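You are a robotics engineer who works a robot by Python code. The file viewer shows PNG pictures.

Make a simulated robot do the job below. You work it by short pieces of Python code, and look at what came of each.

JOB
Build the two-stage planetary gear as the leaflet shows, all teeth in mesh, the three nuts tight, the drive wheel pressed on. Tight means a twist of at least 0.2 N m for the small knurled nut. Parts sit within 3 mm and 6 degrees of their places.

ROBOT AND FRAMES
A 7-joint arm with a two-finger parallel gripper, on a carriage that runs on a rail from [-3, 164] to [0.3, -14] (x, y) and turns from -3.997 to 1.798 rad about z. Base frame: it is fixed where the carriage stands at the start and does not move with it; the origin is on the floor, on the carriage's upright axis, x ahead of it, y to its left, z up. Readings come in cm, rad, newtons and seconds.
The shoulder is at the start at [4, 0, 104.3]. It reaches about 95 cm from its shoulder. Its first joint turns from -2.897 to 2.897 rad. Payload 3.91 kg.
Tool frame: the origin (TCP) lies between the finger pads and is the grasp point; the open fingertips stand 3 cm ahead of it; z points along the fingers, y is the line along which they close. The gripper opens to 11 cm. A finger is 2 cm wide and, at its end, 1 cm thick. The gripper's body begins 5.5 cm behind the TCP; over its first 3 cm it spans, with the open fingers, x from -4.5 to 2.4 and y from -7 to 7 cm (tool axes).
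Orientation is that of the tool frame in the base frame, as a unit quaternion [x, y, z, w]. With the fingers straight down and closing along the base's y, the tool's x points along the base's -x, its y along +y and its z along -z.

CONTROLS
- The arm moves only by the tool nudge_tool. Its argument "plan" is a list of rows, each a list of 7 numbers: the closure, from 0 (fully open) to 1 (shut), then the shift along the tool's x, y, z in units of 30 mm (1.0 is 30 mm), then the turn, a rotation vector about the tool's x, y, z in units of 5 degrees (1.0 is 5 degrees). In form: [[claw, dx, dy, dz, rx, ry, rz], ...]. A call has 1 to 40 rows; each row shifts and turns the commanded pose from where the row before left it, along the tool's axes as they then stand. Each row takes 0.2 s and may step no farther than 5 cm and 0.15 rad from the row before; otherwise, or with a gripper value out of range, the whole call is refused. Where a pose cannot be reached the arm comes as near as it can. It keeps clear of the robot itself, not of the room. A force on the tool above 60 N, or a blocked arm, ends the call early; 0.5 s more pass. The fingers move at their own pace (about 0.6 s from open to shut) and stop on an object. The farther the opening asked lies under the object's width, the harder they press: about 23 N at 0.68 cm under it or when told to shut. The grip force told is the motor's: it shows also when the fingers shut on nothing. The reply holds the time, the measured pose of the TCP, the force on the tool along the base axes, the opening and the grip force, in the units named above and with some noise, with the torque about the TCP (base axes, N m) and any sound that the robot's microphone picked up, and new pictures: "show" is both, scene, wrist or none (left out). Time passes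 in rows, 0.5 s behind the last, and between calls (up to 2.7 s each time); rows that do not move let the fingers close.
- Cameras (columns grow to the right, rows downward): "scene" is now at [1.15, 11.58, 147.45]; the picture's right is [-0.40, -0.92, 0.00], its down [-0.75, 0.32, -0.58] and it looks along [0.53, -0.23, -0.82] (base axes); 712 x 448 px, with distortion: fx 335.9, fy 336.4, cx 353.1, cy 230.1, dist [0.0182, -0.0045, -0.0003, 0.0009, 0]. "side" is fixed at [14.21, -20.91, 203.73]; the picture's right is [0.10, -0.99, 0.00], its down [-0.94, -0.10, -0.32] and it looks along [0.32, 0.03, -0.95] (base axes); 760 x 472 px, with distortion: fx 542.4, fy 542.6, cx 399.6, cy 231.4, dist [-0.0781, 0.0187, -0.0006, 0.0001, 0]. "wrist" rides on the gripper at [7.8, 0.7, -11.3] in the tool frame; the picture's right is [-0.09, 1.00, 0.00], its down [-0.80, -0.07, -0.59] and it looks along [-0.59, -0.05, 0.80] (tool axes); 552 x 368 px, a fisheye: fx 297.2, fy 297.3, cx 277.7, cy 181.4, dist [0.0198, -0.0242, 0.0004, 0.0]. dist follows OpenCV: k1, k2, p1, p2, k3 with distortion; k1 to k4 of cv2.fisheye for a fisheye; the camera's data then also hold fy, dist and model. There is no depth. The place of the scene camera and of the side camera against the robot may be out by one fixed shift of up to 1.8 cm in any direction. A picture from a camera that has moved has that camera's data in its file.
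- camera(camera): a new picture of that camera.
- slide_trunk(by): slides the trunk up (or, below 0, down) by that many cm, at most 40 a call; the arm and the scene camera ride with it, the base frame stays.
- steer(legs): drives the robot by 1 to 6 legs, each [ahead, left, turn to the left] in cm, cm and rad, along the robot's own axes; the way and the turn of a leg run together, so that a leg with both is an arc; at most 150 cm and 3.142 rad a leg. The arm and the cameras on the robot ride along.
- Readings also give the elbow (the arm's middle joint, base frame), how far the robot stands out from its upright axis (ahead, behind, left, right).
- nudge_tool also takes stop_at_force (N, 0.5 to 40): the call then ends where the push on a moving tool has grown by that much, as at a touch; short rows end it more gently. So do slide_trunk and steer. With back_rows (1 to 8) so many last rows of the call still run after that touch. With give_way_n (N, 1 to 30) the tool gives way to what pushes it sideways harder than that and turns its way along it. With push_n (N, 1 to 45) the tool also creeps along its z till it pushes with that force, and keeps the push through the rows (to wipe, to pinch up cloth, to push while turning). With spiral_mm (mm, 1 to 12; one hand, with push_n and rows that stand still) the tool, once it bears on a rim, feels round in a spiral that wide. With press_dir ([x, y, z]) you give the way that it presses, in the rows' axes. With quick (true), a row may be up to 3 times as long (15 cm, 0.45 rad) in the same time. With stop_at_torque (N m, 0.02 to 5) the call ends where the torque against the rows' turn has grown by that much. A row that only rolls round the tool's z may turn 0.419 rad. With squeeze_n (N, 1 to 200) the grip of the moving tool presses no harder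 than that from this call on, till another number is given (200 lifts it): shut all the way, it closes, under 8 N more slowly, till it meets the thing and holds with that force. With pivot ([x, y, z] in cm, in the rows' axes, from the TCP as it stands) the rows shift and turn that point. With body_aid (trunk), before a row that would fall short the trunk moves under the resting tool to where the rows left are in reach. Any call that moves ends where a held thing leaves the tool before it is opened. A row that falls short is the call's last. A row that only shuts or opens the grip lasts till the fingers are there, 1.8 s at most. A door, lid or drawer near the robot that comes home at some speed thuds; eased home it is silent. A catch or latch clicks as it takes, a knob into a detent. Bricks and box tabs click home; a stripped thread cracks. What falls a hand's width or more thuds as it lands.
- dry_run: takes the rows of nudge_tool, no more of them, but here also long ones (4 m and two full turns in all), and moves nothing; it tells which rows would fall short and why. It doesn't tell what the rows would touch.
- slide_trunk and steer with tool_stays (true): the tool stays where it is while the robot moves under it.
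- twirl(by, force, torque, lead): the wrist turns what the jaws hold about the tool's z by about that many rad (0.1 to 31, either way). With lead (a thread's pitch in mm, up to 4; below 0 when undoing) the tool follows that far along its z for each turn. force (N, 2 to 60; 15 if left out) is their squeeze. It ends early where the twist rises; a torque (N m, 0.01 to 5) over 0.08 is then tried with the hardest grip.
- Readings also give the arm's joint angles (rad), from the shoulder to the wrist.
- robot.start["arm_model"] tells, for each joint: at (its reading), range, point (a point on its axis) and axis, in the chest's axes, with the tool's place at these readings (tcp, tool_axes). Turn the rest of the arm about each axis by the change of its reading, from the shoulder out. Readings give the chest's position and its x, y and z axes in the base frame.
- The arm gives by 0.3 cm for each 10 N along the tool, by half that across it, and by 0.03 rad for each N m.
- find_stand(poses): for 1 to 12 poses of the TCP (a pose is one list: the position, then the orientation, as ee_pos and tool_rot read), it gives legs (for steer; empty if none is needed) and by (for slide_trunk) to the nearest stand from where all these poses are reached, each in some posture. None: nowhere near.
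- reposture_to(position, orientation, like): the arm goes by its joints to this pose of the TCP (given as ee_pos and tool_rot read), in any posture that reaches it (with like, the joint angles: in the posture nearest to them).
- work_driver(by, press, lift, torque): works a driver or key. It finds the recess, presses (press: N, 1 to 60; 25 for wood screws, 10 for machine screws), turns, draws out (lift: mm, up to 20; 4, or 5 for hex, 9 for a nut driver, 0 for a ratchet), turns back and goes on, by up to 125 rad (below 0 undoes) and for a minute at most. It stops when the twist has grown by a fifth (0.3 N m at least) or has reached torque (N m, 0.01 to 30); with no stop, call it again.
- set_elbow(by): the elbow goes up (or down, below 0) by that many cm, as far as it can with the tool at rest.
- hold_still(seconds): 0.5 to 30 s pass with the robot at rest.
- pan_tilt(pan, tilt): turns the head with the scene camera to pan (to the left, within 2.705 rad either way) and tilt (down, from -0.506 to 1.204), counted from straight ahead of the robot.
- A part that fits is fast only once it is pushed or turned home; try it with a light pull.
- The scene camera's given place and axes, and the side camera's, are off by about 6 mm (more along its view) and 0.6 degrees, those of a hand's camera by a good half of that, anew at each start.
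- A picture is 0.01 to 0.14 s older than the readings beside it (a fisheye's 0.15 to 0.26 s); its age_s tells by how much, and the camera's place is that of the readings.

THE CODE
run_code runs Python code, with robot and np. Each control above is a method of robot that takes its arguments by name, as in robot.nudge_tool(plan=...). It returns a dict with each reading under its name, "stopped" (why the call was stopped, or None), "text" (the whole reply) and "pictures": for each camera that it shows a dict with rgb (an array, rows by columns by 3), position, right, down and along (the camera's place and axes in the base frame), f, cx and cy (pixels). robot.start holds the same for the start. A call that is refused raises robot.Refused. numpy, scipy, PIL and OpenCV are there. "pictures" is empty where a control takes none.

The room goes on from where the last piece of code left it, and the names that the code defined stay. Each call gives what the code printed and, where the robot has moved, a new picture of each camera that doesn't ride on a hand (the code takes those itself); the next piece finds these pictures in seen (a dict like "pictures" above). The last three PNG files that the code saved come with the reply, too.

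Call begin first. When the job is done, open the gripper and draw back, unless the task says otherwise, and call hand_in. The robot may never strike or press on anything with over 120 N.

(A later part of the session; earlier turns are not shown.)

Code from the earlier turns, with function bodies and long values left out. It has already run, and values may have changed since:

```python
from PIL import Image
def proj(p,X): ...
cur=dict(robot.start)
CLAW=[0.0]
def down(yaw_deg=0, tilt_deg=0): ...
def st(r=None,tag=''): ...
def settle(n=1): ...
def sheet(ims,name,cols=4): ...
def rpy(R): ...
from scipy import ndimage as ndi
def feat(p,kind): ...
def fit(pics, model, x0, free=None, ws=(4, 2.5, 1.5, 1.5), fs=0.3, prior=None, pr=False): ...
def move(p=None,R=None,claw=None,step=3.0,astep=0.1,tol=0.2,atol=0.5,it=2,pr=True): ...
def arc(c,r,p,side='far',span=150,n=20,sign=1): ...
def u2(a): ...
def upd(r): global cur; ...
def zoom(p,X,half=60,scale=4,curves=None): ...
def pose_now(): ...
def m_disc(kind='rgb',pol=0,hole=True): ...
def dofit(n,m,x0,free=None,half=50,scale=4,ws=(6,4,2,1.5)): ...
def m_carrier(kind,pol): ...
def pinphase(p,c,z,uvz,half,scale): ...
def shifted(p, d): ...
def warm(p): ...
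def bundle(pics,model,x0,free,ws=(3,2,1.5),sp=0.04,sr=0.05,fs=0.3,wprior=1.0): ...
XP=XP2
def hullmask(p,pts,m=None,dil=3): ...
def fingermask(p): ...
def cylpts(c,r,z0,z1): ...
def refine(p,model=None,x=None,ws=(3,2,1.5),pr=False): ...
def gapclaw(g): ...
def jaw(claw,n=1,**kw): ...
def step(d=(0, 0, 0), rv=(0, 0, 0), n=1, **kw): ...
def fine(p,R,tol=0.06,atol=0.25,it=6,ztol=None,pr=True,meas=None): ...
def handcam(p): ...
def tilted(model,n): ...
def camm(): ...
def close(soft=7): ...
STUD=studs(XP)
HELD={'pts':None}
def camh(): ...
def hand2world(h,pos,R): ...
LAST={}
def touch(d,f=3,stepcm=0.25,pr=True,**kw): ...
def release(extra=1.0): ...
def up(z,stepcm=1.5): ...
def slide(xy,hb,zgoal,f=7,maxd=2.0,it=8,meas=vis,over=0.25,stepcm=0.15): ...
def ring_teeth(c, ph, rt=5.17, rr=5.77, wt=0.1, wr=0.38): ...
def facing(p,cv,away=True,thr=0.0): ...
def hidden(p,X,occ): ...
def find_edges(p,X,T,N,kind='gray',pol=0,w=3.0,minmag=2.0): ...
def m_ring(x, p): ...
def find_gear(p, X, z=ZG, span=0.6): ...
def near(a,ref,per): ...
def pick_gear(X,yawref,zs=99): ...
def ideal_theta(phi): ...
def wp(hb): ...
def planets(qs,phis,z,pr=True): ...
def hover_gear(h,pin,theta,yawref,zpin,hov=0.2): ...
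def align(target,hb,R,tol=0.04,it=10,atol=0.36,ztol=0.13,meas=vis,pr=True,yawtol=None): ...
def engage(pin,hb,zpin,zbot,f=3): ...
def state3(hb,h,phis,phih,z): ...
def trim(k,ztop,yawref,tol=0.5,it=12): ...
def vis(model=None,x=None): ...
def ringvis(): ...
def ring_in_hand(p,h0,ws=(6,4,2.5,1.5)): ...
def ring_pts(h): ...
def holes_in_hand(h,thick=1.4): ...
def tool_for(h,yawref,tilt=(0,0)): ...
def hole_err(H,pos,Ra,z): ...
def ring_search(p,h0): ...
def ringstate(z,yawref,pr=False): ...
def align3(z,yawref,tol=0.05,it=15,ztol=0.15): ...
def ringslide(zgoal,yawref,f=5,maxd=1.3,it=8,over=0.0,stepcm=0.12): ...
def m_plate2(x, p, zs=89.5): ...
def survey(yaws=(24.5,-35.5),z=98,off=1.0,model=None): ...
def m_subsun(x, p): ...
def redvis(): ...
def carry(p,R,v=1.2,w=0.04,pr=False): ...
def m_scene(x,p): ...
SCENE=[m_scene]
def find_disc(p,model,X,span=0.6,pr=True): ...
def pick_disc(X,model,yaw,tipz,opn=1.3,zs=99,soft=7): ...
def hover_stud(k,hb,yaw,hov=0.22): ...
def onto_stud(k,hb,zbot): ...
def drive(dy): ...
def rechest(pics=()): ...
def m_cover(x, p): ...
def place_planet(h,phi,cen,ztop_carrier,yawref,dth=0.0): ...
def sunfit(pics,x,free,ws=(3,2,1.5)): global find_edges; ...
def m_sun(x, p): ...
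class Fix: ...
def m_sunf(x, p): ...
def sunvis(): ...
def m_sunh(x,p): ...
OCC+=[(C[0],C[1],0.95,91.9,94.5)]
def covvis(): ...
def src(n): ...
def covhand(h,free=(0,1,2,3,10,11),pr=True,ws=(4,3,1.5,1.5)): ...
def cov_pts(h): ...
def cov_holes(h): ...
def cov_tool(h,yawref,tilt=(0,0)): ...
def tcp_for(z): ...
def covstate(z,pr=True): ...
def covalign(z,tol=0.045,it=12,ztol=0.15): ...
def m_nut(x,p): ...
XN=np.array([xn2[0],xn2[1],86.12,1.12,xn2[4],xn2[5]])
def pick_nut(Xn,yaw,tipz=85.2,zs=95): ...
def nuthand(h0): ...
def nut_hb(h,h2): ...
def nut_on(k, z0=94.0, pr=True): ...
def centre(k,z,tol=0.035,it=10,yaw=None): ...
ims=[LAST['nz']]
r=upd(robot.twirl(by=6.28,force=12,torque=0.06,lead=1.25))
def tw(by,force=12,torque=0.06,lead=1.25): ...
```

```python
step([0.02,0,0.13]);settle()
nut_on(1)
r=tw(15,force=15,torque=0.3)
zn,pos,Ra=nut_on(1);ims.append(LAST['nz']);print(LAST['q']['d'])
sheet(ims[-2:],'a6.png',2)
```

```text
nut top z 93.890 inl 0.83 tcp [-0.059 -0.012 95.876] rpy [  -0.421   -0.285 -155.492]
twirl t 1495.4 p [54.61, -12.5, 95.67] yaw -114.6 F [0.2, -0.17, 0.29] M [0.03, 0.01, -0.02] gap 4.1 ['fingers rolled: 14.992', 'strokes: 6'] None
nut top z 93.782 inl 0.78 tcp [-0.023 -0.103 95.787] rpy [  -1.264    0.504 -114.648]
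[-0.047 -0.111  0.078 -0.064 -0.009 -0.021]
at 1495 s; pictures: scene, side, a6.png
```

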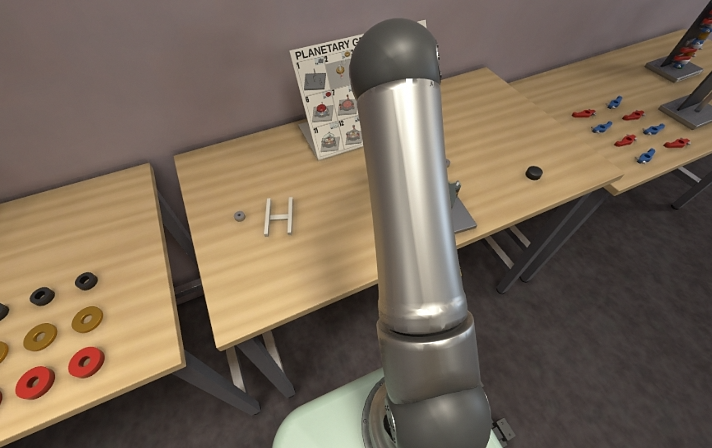

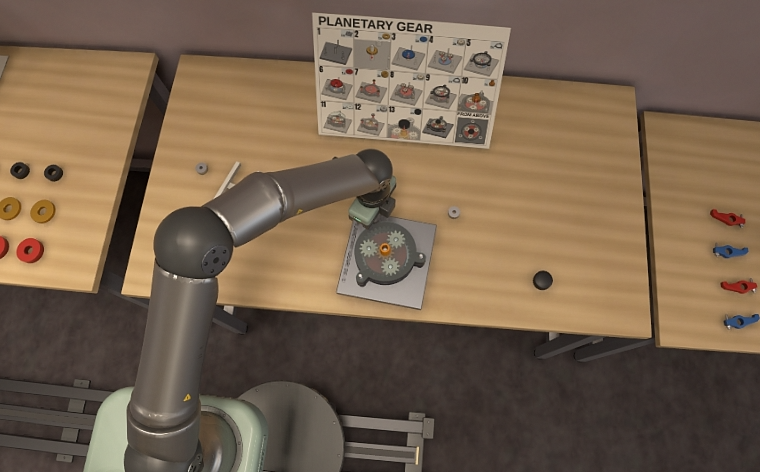

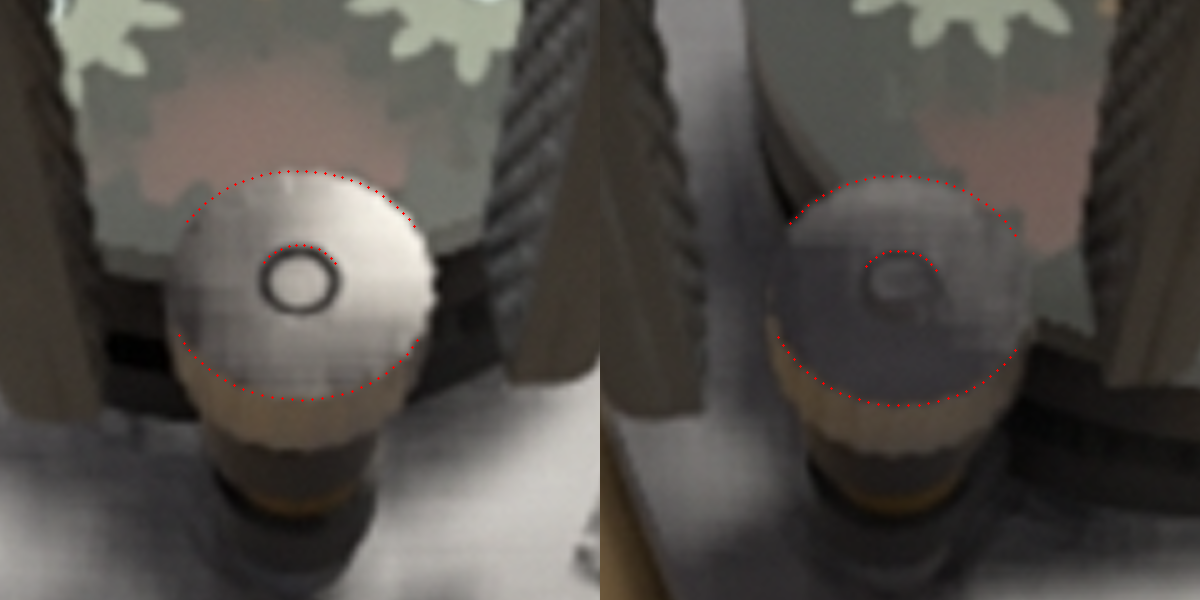

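```python
print(r['text'])
move([STUD[1][0],STUD[1][1],95.85],down(-60),pr=False)
move([STUD[1][0],STUD[1][1],95.85],down(24.5),pr=False)
zn=centre(1,95.8,yaw=24.5);ims.append(LAST['nz'])
sheet([ims[0],ims[-1]],'a6.png',2)
print(cur['joint angles'],LAST['q']['d'])
```

```text
t: 1495.4
ee_pos: [54.61, -12.5, 95.67]
tool_rot: [0.842, 0.54, -0.002, -0.012]
ft_force: [0.0, -0.2, 0.2]
mean force: [0.2, -0.17, 0.29]
moment: [0.03, 0.01, -0.02]
finger_gap: 4.1
gripper_force: 0.1
joint angles: [0.197, 0.815, -0.429, 1.55, 0.41, 0.892, 1.22]
elbow: [32.75, 7.05, 137.18]
trunk travel left (down, up): [-57.8, 1.2]
robot x, y, heading: [-0.37, 14.59, -0.006]
stands out: [61.4, 20.9, 170.6, 49.9]
chest position: [-0.22, 14.64, 113.42]
chest axes: [[1.0, -0.0053, 0.0], [0.0053, 1.0, 0.0], [0.0, 0.0, 1.0]]
head pan, tilt: [-0.408, 0.956]
fingers rolled: 14.992
strokes: 6
 c 0 [0.024 0.002 0.028] [0.234 0.163 0.09 ] nut 93.689
[0.578, 0.761, 0.14, 1.576, -0.136, 0.81, -0.813] [ 0.031 -0.049  0.058  0.012  0.013 -0.009]
at 1503 s; pictures: scene, side, a6.png
```

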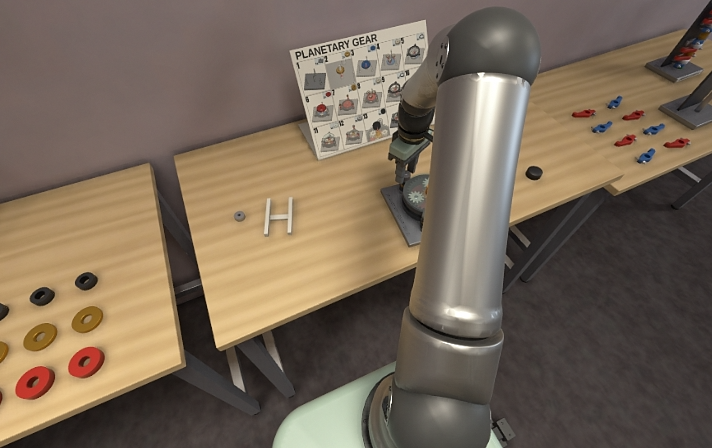

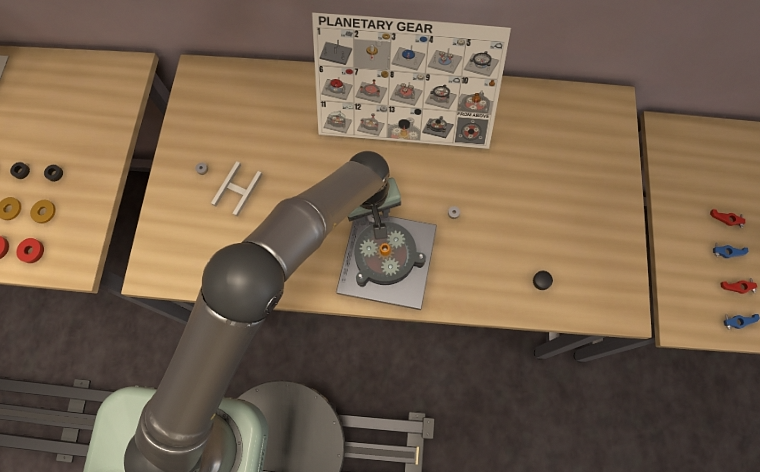

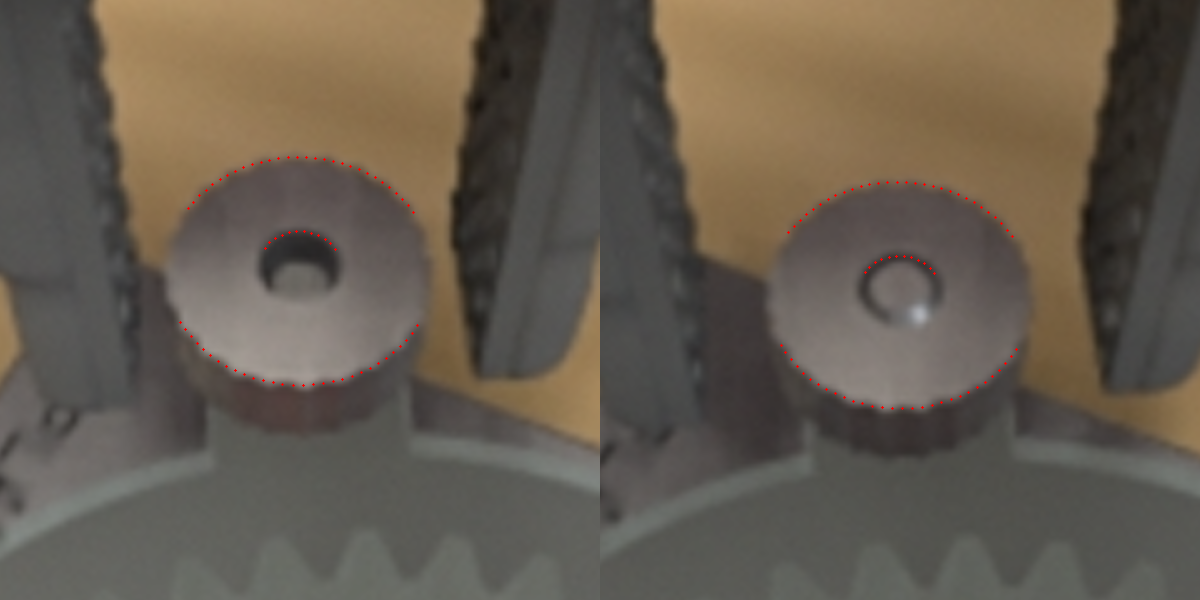

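```python
close(7);settle(3);print(cur['mean force'],cur['moment'])
def mz(n=3):
    return np.mean([settle(1)['moment'][2] for i in range(n)])
def tighten(goal=0.26,maxdeg=30,d=1.5):
    y0=rpy(pose_now()[1])[2];tot=0
    while tot<maxdeg:
        r=upd(robot.nudge_tool(plan=[[1.0,0,0,0,0,0,d/5/2]]*2+[[1.0,0,0,0,0,0,0]]));tot+=d
        print('  %.1f'%tot,'yaw %.2f'%(rpy(pose_now()[1])[2]-y0),'M',r['moment'],'F',r['ft_force'],'gap',r['finger_gap'],r['gripper_force'],[l for l in r['text'].split('\n') if 'sound' in l or 'heard' in l])
        if r['moment'][2]>goal:
            m=mz();print('  held %.3f'%m)
            if m>goal-0.02: break
    return r
r=tighten(0.26,15)
```

```text
closed t 1505.2 p [54.54, -12.43, 95.61] rpy [ 0.1   0.45 24.37] F [-0.8, -2.2, -0.2] M [-0.02, 0.04, 0.02] gap 2.65 gf 22.2 stop None
[-0.38, -2.35, 0.17] [0.0, 0.0, 0.02]
  1.5 yaw -0.89 M [-0.05, 0.02, 0.06] F [0.1, -2.1, 0.6] gap 2.65 21.8 []
  3.0 yaw -2.38 M [-0.04, -0.05, 0.09] F [1.4, -1.9, 0.5] gap 2.66 22.0 []
  4.5 yaw -4.03 M [-0.01, 0.04, 0.06] F [0.4, -1.4, 0.2] gap 2.67 21.8 []
  6.0 yaw -5.76 M [-0.03, -0.04, 0.0] F [0.3, 0.7, -2.9] gap 2.66 21.9 []
  7.5 yaw -7.37 M [-0.03, -0.07, -0.06] F [1.7, -1.3, -3.2] gap 2.62 20.9 []
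  9.0 yaw -8.53 M [-0.03, -0.04, 0.03] F [2.4, -0.3, -2.6] gap 2.61 21.3 []
  10.5 yaw -10.07 M [0.0, 0.0, 0.13] F [0.0, 0.8, -2.7] gap 2.61 21.3 []
  12.0 yaw -11.25 M [0.02, 0.04, 0.15] F [0.2, 0.2, -3.0] gap 2.61 21.1 []
  13.5 yaw -12.86 M [0.0, 0.03, 0.22] F [0.1, 0.7, -3.1] gap 2.61 21.0 []
  15.0 yaw -14.38 M [0.01, -0.04, 0.26] F [2.8, -1.4, -3.8] gap 2.61 20.6 []
at 1513 s; pictures: scene, side
```

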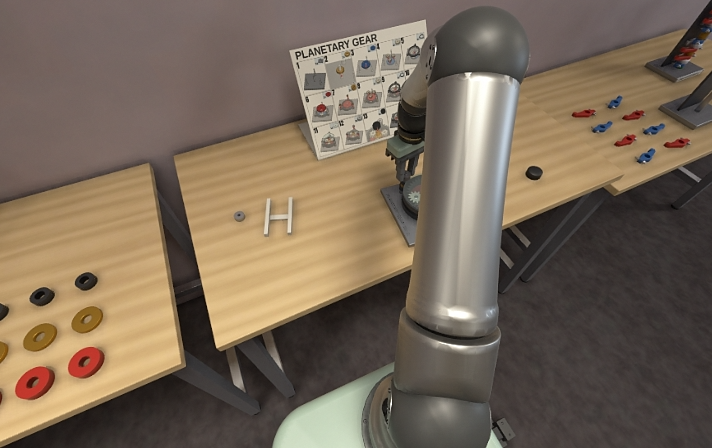

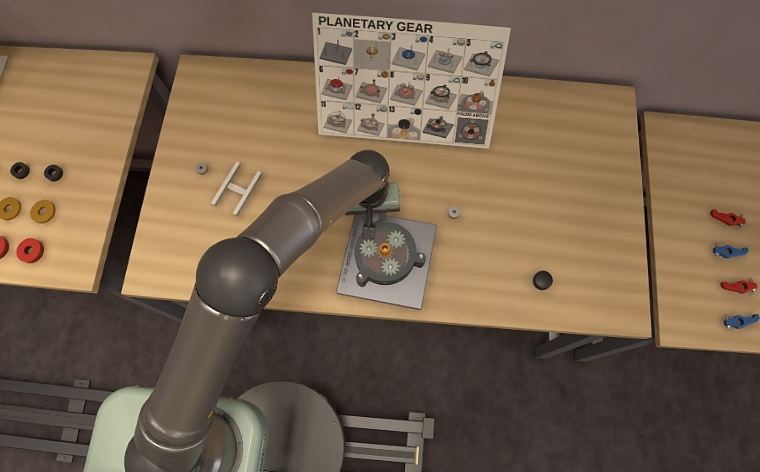

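```python
print('held',mz(5))
r=tighten(0.30,4.5,1.0)
print('held',mz(5),cur['finger_gap'])
```

```text
held 0.164
  1.0 yaw -0.60 M [-0.05, 0.0, 0.25] F [3.1, -1.5, -2.8] gap 2.61 21.2 []
  2.0 yaw -1.55 M [-0.03, -0.05, 0.21] F [1.7, -2.4, -1.4] gap 2.61 21.0 []
  3.0 yaw -2.60 M [-0.06, 0.02, 0.22] F [-0.7, -2.5, -1.4] gap 2.62 21.0 []
  4.0 yaw -3.63 M [0.0, 0.03, 0.22] F [-0.8, -3.2, -0.9] gap 2.62 21.1 []
  5.0 yaw -4.59 M [0.03, 0.0, 0.24] F [-0.9, -0.4, -0.9] gap 2.62 21.2 []
held 0.154 2.62
at 1520 s; pictures: scene, side
```

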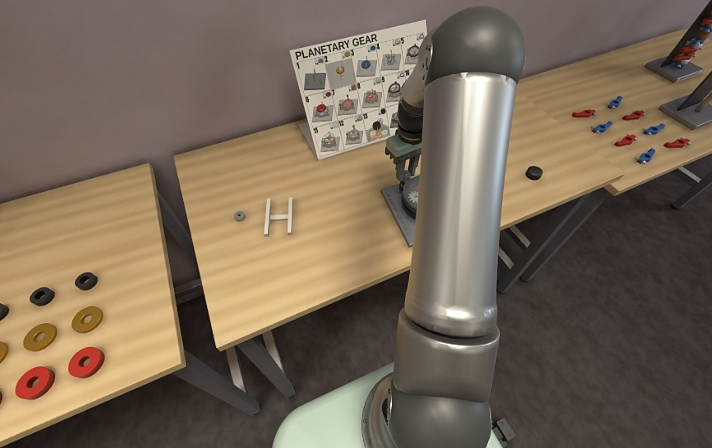

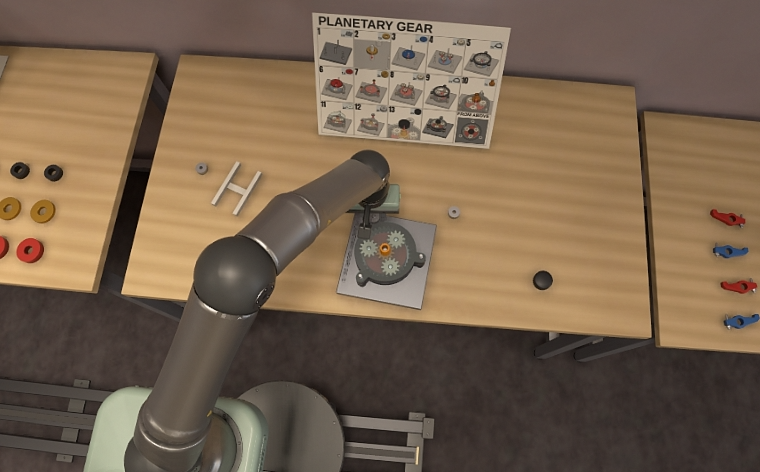

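```python
def knurl(q,k,z=93.69):
    # phase of the knurl on the nut's far rim, in world angle
    F=feat(q,'rb');o=np.array(q['position'])[:2]-STUD[k][:2];a0=np.degrees(np.arctan2(o[1],o[0]))
    out=[]
    for ac,kind in ((a0+180,'rb'),(a0,'gray')):
        F=feat(q,kind);A=np.arange(ac-50,ac+50,1.0);rr=np.linspace(1.25,1.48,12)
        S=np.array([[ndi.map_coordinates(F,proj(q,STUD[k]+r_*u2(a)+[0,0,z])[:,::-1].T,order=3)[0] for r_ in rr] for a in A]).mean(1)
        S=S-ndi.gaussian_filter1d(S,8);w=np.hanning(len(A))
        out.append([(n,abs((S*w*np.exp(1j*n*np.radians(A))).sum())/w.sum(),np.degrees(np.angle((S*w*np.exp(1j*n*np.radians(A))).sum()))/n) for n in (18,20,24,28,30,32)])
    return out
zn,pos,Ra=nut_on(1);q=LAST['q'];print(q['d']);
for o in knurl(q,1): print(np.round(o,2).tolist())
ims=[zoom(q,STUD[1]+[0,0,93.5],45,9)]
r=upd(robot.nudge_tool(plan=[[1.0,0,0,0,0,0,0.2]]*5));print(r['moment'],r['finger_gap'])
zn,pos,Ra=nut_on(1);q=LAST['q'];print(q['d'])
for o in knurl(q,1): print(np.round(o,2).tolist())
ims.append(zoom(q,STUD[1]+[0,0,93.5],45,9));sheet(ims,'a7.png',2)
```

```text
nut top z 93.700 inl 0.76 tcp [ 0.015 -0.027 95.821] rpy [-0.143  0.31   4.826]
[ 0.024 -0.042  0.08   0.021 -0.007 -0.018]
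[[18.0, 0.27, 5.64], [20.0, 0.49, 3.05], [24.0, 1.02, 1.35], [28.0, 0.38, 0.97], [30.0, 0.08, 3.46], [32.0, 0.16, 4.95]]
[[18.0, 0.65, -7.89], [20.0, 1.45, -6.96], [24.0, 2.57, -5.4], [28.0, 1.06, -4.43], [30.0, 0.29, -4.61], [32.0, 0.24, 4.99]]
[0.0, 0.05, 0.14] 2.65
nut top z 93.707 inl 0.78 tcp [ 0.027 -0.026 95.833] rpy [-0.191  0.34  -0.097]
[ 0.047 -0.084  0.094 -0.001 -0.028  0.004]
[[18.0, 0.2, 4.85], [20.0, 0.49, 2.22], [24.0, 1.07, 0.81], [28.0, 0.52, 0.05], [30.0, 0.18, 0.16], [32.0, 0.05, 2.27]]
[[18.0, 1.49, -8.88], [20.0, 2.39, -7.9], [24.0, 2.92, -6.3], [28.0, 1.26, -5.69], [30.0, 0.56, 5.99], [32.0, 0.34, 4.92]]
at 1522 s; pictures: scene, side, a7.png
```

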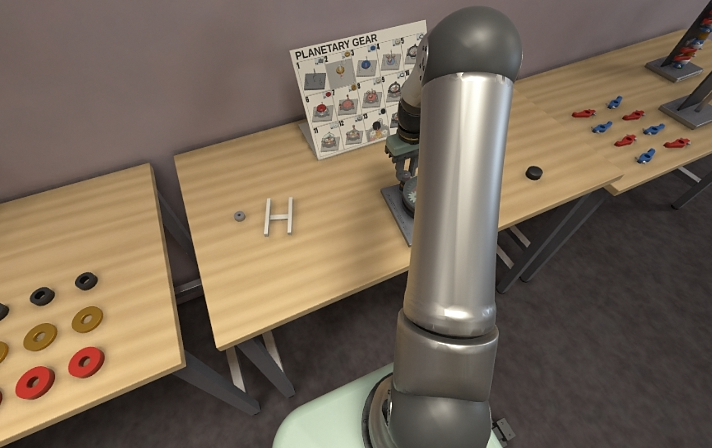

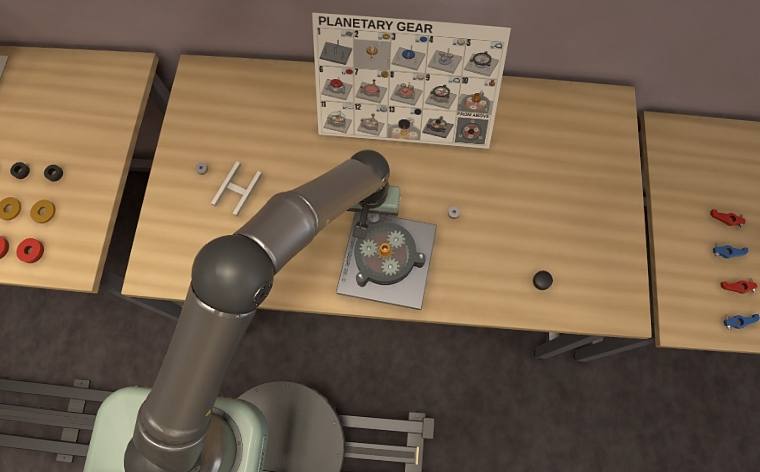

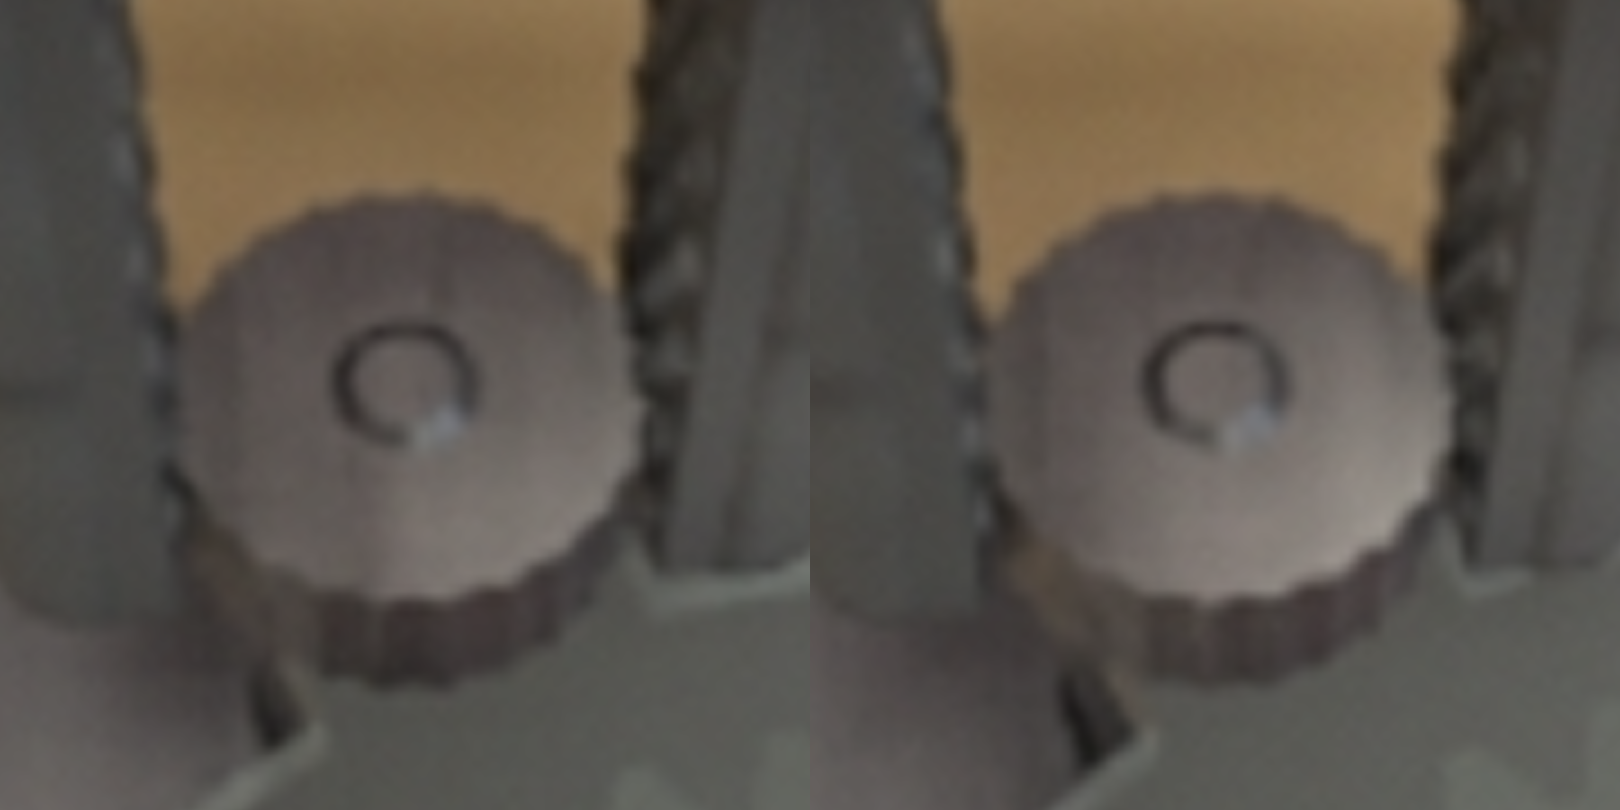

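```python
def kph(k):
    zn,pos,Ra=nut_on(k,pr=False);o=knurl(LAST['q'],k,zn);return zn,[round(o[0][2][2],2),round(o[1][2][2],2)],[round(o[0][2][1],2),round(o[1][2][1],2)]
def regrip(k,yaw,z=95.75):
    release(1.0);move([STUD[k][0],STUD[k][1],z],down(yaw),pr=False);centre(k,z,0.05,5,yaw);print('phase',kph(k))
def torq(goal,deg=40,d=2.0):
    m0=mz(2);y0=rpy(pose_now()[1])[2]
    r=upd(robot.nudge_tool(plan=[[1.0,0,0,0,0,0,d/5]]*int(deg/d),stop_at_torque=float(goal-m0)))
    print('start %.2f'%m0,'turned %.1f'%(near(y0-rpy(pose_now()[1])[2],0,360)),'M',r['moment'],'F',r['ft_force'],'gap',r['finger_gap'],'|',r['stopped'],[l for l in r['text'].split('\n') if 'sound' in l or 'heard' in l]);return r
regrip(1,24.5)
close(7);r=torq(0.3)
regrip(1,24.5)
```

```text
released t 1522.4 p [54.61, -12.47, 95.78] rpy [-0.23  0.34 -0.34] F [-0.5, -1.2, 0.2] M [-0.01, 0.02, -0.02] gap 3.68 gf 0.1 stop None
 c 0 [-0.058  0.138 -0.115] [-0.082 -0.13  -0.2  ] nut 93.683
 c 1 [-0.108  0.043 -0.121] [-0.072 -0.131 -0.203] nut 93.683
 c 2 [-0.024  0.011 -0.032] [-0.075 -0.11  -0.215] nut 93.692
phase (np.float64(93.6880293508311), [np.float64(1.07), np.float64(-5.84)], [np.float64(0.73), np.float64(3.43)])
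closed t 1529.6 p [54.66, -12.46, 95.78] rpy [ 0.11 -0.02 24.6 ] F [1.7, -0.4, 1.2] M [0.01, 0.03, -0.02] gap 2.67 gf 22.4 stop None
start 0.00 turned 30.1 M [0.02, -0.02, -0.09] F [0.3, -0.6, -0.1] gap 2.61 | stopped in row 17: the torque grew by the amount asked; the commanded pose is now the measured one []
released t 1536.3 p [54.63, -12.46, 95.75] rpy [-0.01  0.23 -5.04] F [0.3, 0.9, 0.9] M [0.02, 0.02, -0.03] gap 3.61 gf 0.1 stop None
 c 0 [ 0.089 -0.096  0.045] [-0.096 -0.144  0.005] nut 93.680
 c 1 [0.041 0.054 0.043] [-0.113 -0.222  0.05 ] nut 93.688
 c 2 [ 0.043  0.053 -0.059] [-0.079 -0.168  0.082] nut 93.691
 c 3 [-0.084  0.001  0.043] [-0.093 -0.17   0.068] nut 93.686
 c 4 [ 0.002 -0.036 -0.06 ] [-0.093 -0.201  0.028] nut 93.683
phase (np.float64(93.6818432141209), [np.float64(3.65), np.float64(-3.05)], [np.float64(0.9), np.float64(3.95)])
at 1542 s; pictures: scene, side
```

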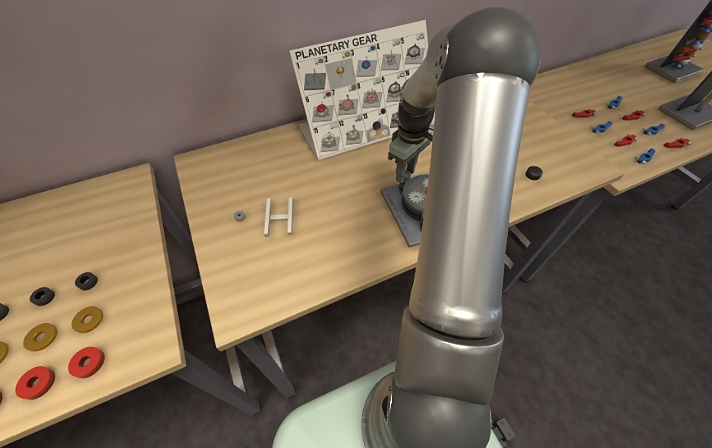

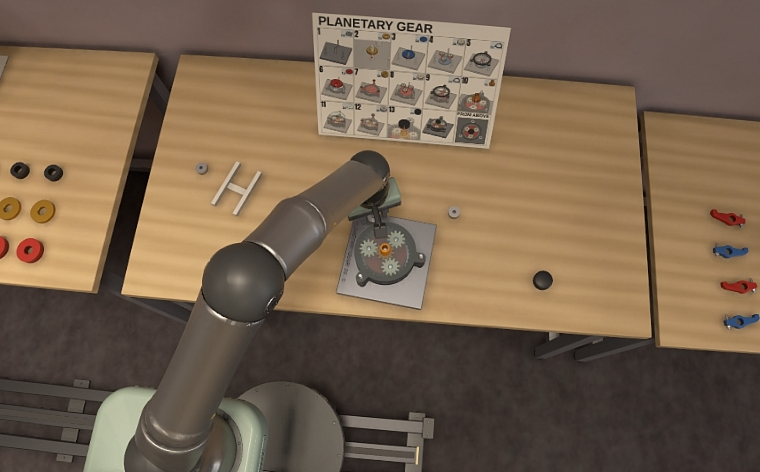

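```python
close(7);r=torq(0.3,35,1.0)
print('phase',kph(1))
regrip(1,24.5)
```

```text
closed t 1543.9 p [54.66, -12.47, 95.74] rpy [ 0.02  0.11 24.49] F [-0.3, 0.2, -0.2] M [0.04, 0.02, 0.01] gap 2.66 gf 22.7 stop None
start 0.01 turned 34.2 M [-0.02, -0.04, -0.07] F [-0.4, -0.1, 1.0] gap 2.66 | stopped in row 35: the torque grew by the amount asked; the commanded pose is now the measured one []
phase (np.float64(93.71102417433123), [np.float64(1.02), np.float64(-6.64)], [np.float64(0.99), np.float64(3.14)])
released t 1555.2 p [54.71, -12.43, 95.77] rpy [-0.11 -0.01 -9.76] F [0.1, -0.2, -0.6] M [0.0, -0.02, -0.01] gap 3.7 gf 0.1 stop None
 c 0 [-0.046  0.073 -0.014] [ 0.132  0.077 -0.081] nut 93.685
 c 1 [ 0.045  0.028 -0.002] [ 0.085  0.025 -0.   ] nut 93.681
 c 2 [ 0.043  0.024 -0.002] [ 0.089  0.028 -0.015] nut 93.675
phase (np.float64(93.6776394699594), [np.float64(0.12), np.float64(-6.13)], [np.float64(1.07), np.float64(3.62)])
at 1558 s; pictures: scene, side
```

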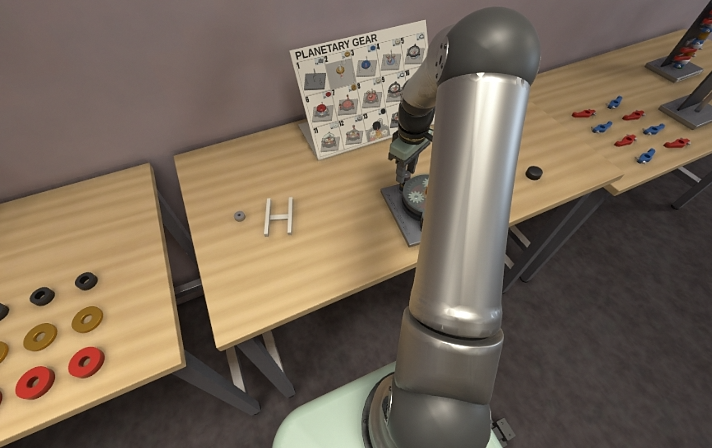

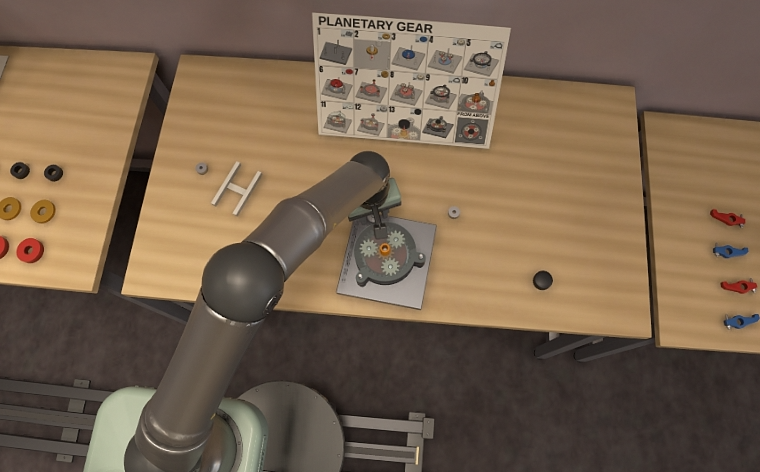

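```python
def track(k,n=10,d=4.0,rows=2,guard=0.4):
    ph0=np.array(kph(k)[1]);last=ph0.copy();tot=0
    for i in range(n):
        r=upd(robot.nudge_tool(plan=[[1.0,0,0,0,0,0,d/5/rows]]*rows))
        zn,ph,am=kph(k);dd=(np.array(ph)-last+10)%15-10;last=np.array(ph);tot+=dd[1]
        print('  hand %4.1f'%(d*(i+1)),'Mz',r['moment'][2],'gap',r['finger_gap'],'nut',np.round(dd,1),'tot %.1f'%tot,np.round(am,1),'F',r['ft_force'],[l for l in r['text'].split('\n') if 'sound' in l or 'heard' in l])
        if r['moment'][2]>guard: break
close(7);track(1,12)
```

```text
closed t 1560.9 p [54.46, -12.34, 95.69] rpy [-0.14 -0.09 24.49] F [0.1, 0.9, -1.1] M [0.0, -0.01, -0.05] gap 2.61 gf 22.4 stop None
  hand  4.0 Mz 0.28 gap 2.62 nut [-3.8  0. ] tot 0.0 [1.1 3.8] F [1.1, 0.0, -0.1] []
  hand  8.0 Mz 0.3 gap 2.61 nut [ 0.2 -2.3] tot -2.3 [1.1 3.7] F [-0.4, -0.6, -2.3] []
  hand 12.0 Mz 0.24 gap 2.63 nut [-3.4 -3.7] tot -6.0 [1.1 3. ] F [1.0, -0.9, 0.0] []
  hand 16.0 Mz 0.16 gap 2.68 nut [-0.4 -0.8] tot -6.8 [1.1 2.9] F [0.0, -0.2, 0.2] []
  hand 20.0 Mz 0.18 gap 2.69 nut [ 2.2 -2.5] tot -9.2 [1.1 3.1] F [0.3, -0.8, -2.9] []
  hand 24.0 Mz 0.1 gap 2.69 nut [-2.1  2.9] tot -6.3 [0.7 2.2] F [0.0, -1.9, 0.3] []
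  hand 28.0 Mz 0.06 gap 2.66 nut [ 1.4 -2.2] tot -8.5 [1.1 2.2] F [-0.2, -3.1, 0.5] []
  hand 32.0 Mz -0.01 gap 2.64 nut [-2.4  1.9] tot -6.6 [0.9 3.5] F [-0.4, 0.1, -1.7] []
numpy/_core/fromnumeric.py:3860: RuntimeWarning: Mean of empty slice.
  return _methods._mean(a, axis=axis, dtype=dtype,
numpy/_core/_methods.py:144: RuntimeWarning: invalid value encountered in scalar divide
  ret = ret.dtype.type(ret / rcount)
  hand 36.0 Mz 0.18 gap 2.63 nut [3.2 1.1] tot -5.5 [1.2 3. ] F [-0.5, 0.2, -0.1] []
  hand 40.0 Mz 0.3 gap 2.64 nut [-2.4 -0.4] tot -5.9 [0.8 3.4] F [0.5, -2.8, -0.1] []
  hand 44.0 Mz 0.25 gap 2.64 nut [-0.2 -0.7] tot -6.5 [1.2 3.7] F [0.3, -0.3, 0.0] []
  hand 48.0 Mz 0.18 gap 2.67 nut [ 2.5 -0.3] tot -6.8 [1.2 3.7] F [0.4, -1.8, -0.4] []
at 1569 s; pictures: scene, side
```

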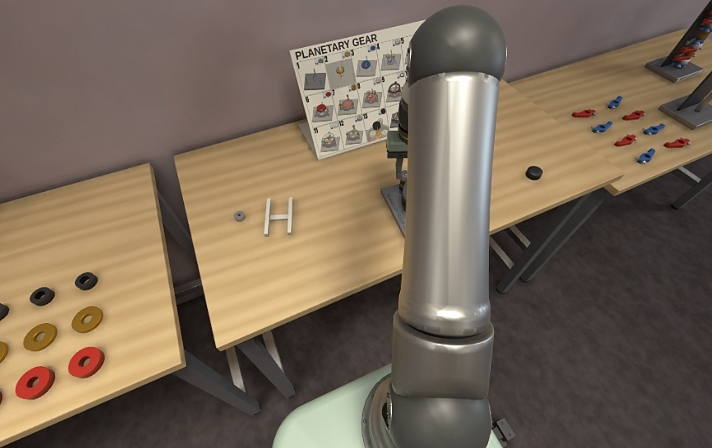

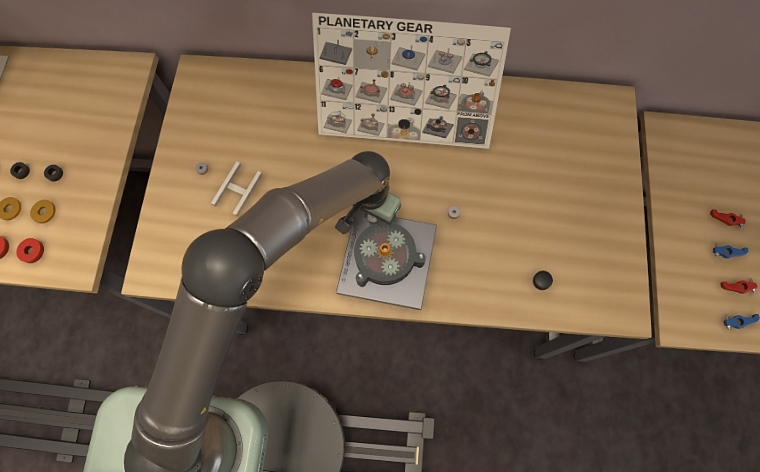

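```python
release(1.2);up(101);move([58,0,101],down(0),pr=False)
XN3=XN.copy();XN3[:2]=[65.6,31.0]
hN,hN2=pick_nut(XN3,0,zs=97)
Image.fromarray(LAST['hand']).save('a3.png');st()
```

```text
released t 1569.5 p [54.54, -12.34, 95.64] rpy [  0.02  -0.11 -23.18] F [-0.9, 0.4, 0.2] M [0.01, 0.0, 0.0] gap 3.84 gf 0.0 stop None
found [65.53  31.184 86.12 ] inl 0.91 n 94
found [65.465 31.177 86.12 ] inl 0.86 n 96
fine 2 err [-0.013  0.    -0.029] [-0.194 -0.017  0.07 ] F [-0.2, 0.5, 0.4]
touch [65.63 31.03 88.14] F [-0.2, 0.3, -0.6] M [0.01, -0.01, -0.01] gap 3.97 |  | []
found [65.484 31.164 86.12 ] inl 0.80 n 95
offset [-0.153  0.161] 0.01677921115980041 [ 0.157 -0.099 -0.137]
found [65.54  31.235 86.12 ] inl 0.67 n 92
offset [ 0.046 -0.02 ] 0.15203744858790458 [ 0.14  -0.035 -0.014]
found [65.518 31.218 86.12 ] inl 0.76 n 93
offset [-0.098 -0.085] -0.06728706246333616 [ 0.187 -0.015 -0.07 ]
found [65.53  31.218 86.12 ] inl 0.78 n 93
offset [ 0.039 -0.032] 0.0609800767157509 [ 0.211 -0.071 -0.072]
found [65.513 31.221 86.12 ] inl 0.75 n 94
offset [ 0.021 -0.031] 0.06315274863509046 [ 0.211 -0.069 -0.072]
closed t 1589.8 p [65.47, 31.22, 88.18] rpy [ 0.23 -0.12  0.23] F [0.2, 0.0, 0.3] M [0.02, -0.07, -0.01] gap 2.62 gf 21.3 stop None
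[ 0.067  0.019 -2.071  1.12   1.38   0.419] n 66 / 96 mad 0.24 inl 0.60
[ 0.147  0.014 -2.2    1.12   1.38   0.419] n 66 / 96 mad 0.15 inl 0.62
 t 1591.5 p [65.5, 31.09, 92.08] rpy [ 0.23 -0.12  0.23] F [0.0, 0.2, -0.4] M [0.0, 0.03, 0.01] gap 2.62 gf 21.5 stop None
at 1592 s; pictures: scene, side, a3.png
```

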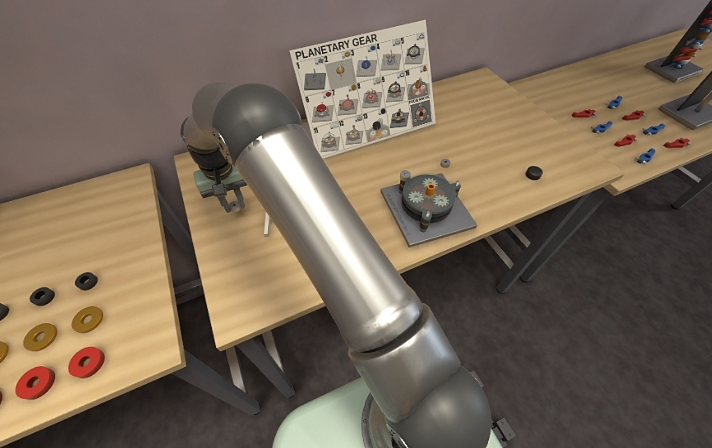

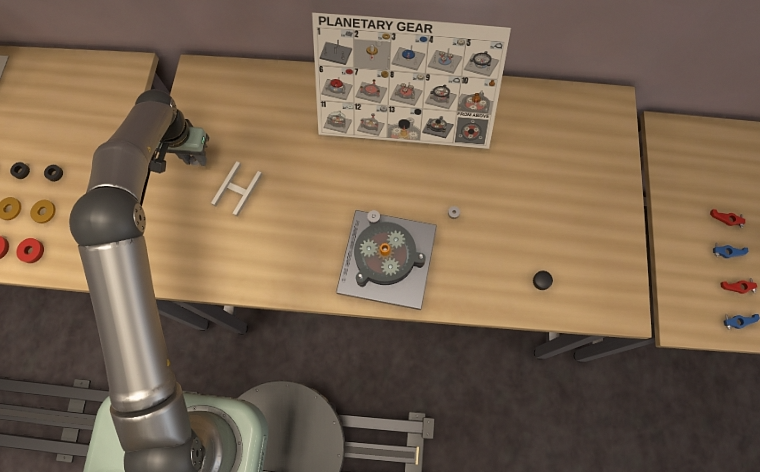

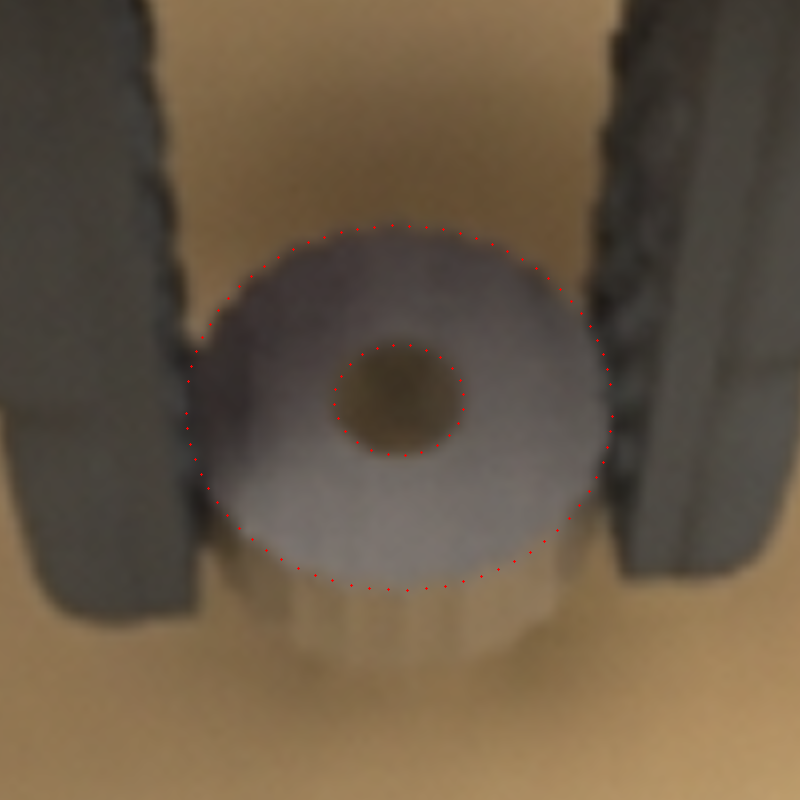

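```python
OCC.append((STUD[1][0],STUD[1][1],1.3,92.55,93.65))
hb=np.array([hN[0]-0.015,hN[1],hN[2]-1.12]);print(hb)
up(101);carry([50,5,101],down(30),v=2,w=0.06)
def seat_nut(k,hb,yaw):
    s=STUD[k];carry([s[0],s[1],100.5],down(yaw),v=2,w=0.06);carry([s[0],s[1],XP[11]+0.7-hb[2]],down(yaw))
    align(s+[0,0,XP[11]+0.22],hb,down(yaw),tol=0.045)
    for i in range(5):
        r=touch([0,0,-0.6],4,0.05);settle(3);e=wp(hb)-s-[0,0,93.7];print('  at',e,cur['mean force'])
        if e[2]<-0.62 and (r['stopped'] or e[2]<-0.72): return True
        step([-e[0]*0.6,-e[1]*0.6,0]);settle()
    return False
ok=seat_nut(2,hb,70);print(ok,cur['joint angles'])
Image.fromarray(zoom(LAST['q'],STUD[2]+[0,0,93.5],70,6)).save('a5.png')
```

```text
[ 0.052  0.019 -3.191]
 al 0 [-0.082 -0.1   -0.622] [-0.1    0.141  0.001] [0.3, -0.5, -0.3]
 al 1 [0.077 0.061 0.031] [-0.054  0.157  0.   ] [0.0, 0.7, -0.2]
 al 2 [-0.08  -0.001  0.08 ] [-0.111  0.118 -0.003] [0.5, 0.9, -0.9]
 al 3 [-0.065  0.018  0.064] [-0.073  0.135  0.016] [0.4, -0.4, -0.5]
 al 4 [ 0.028 -0.031  0.089] [-0.097  0.105 -0.012] [-0.6, 0.3, -0.4]
touch [ 41.23 -11.13  96.51] F [-0.4, -0.2, -0.8] M [0.01, -0.02, 0.02] gap 2.62 |  | []
  at [ 0.092  0.064 -0.311] [-0.4, -0.48, -0.87]
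touch [ 41.12 -11.11  96.1 ] F [2.0, 0.0, -0.5] M [0.0, -0.03, 0.0] gap 2.62 | stopped in row 9: the force on the tool changed by as much a | []
  at [ 0.032  0.025 -0.686] [2.3, -1.03, -0.34]
True [0.794, 0.531, 0.237, 2.032, -0.206, 0.599, -1.646]
at 1612 s; pictures: scene, side, a5.png
```

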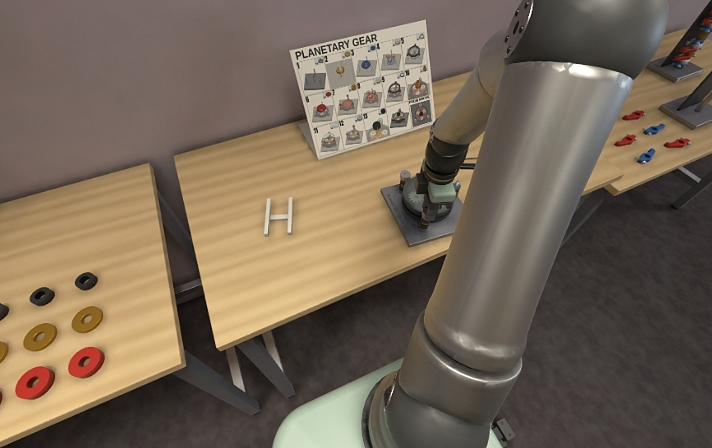

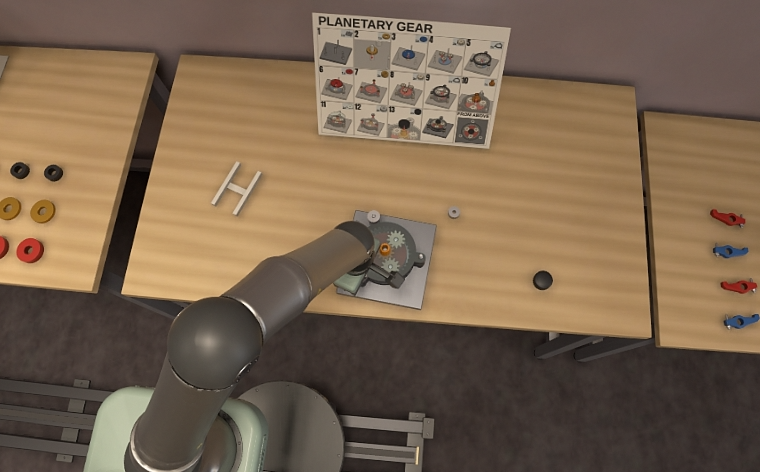

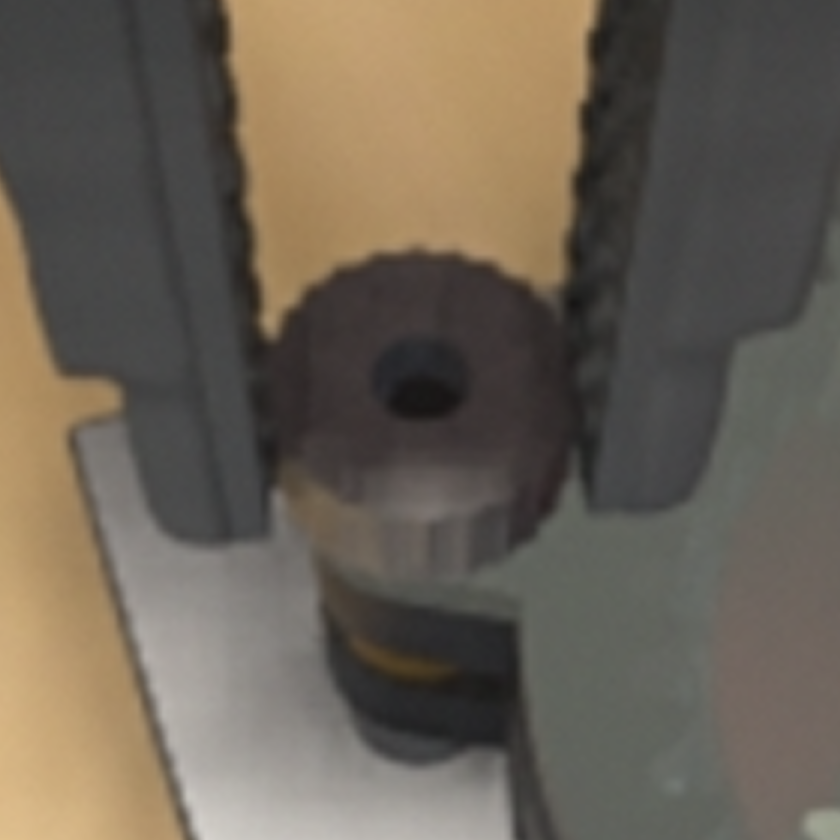

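```python
release(0.8);settle(2)
zn=centre(2,96.24,yaw=70,it=7);ims=[LAST['nz']]
r=tw(18.85,force=15,torque=0.06)
zn,pos,Ra=nut_on(2);ims.append(LAST['nz']);sheet(ims,'a6.png',2)
```

```text
released t 1612.9 p [41.09, -11.05, 96.09] rpy [ 0.28 -0.2  69.96] F [-0.1, 0.9, 0.2] M [-0.03, -0.02, 0.0] gap 3.42 gf 0.1 stop None
 c 0 [ 0.077 -0.017  0.028] [-0.241 -0.22   0.094] nut 94.200
 c 1 [-0.024  0.03  -0.066] [-0.223 -0.21   0.031] nut 94.192
 c 2 [ 0.08  -0.021  0.033] [-0.277 -0.238  0.081] nut 94.204
 c 3 [-0.025  0.032  0.03 ] [-0.278 -0.249  0.046] nut 94.195
 c 4 [-0.016  0.025  0.038] [-0.245 -0.233  0.061] nut 94.196
twirl t 1675.1 p [41.13, -11.17, 95.7] yaw -111.5 F [0.17, 0.19, 0.05] M [0.02, 0.01, 0.01] gap 4.11 ['fingers rolled: 18.85', 'strokes: 7'] None
nut top z 93.854 inl 0.54 tcp [ 0.026 -0.038 95.772] rpy [  -0.513    0.156 -111.509]
at 1675 s; pictures: scene, side, a6.png
```

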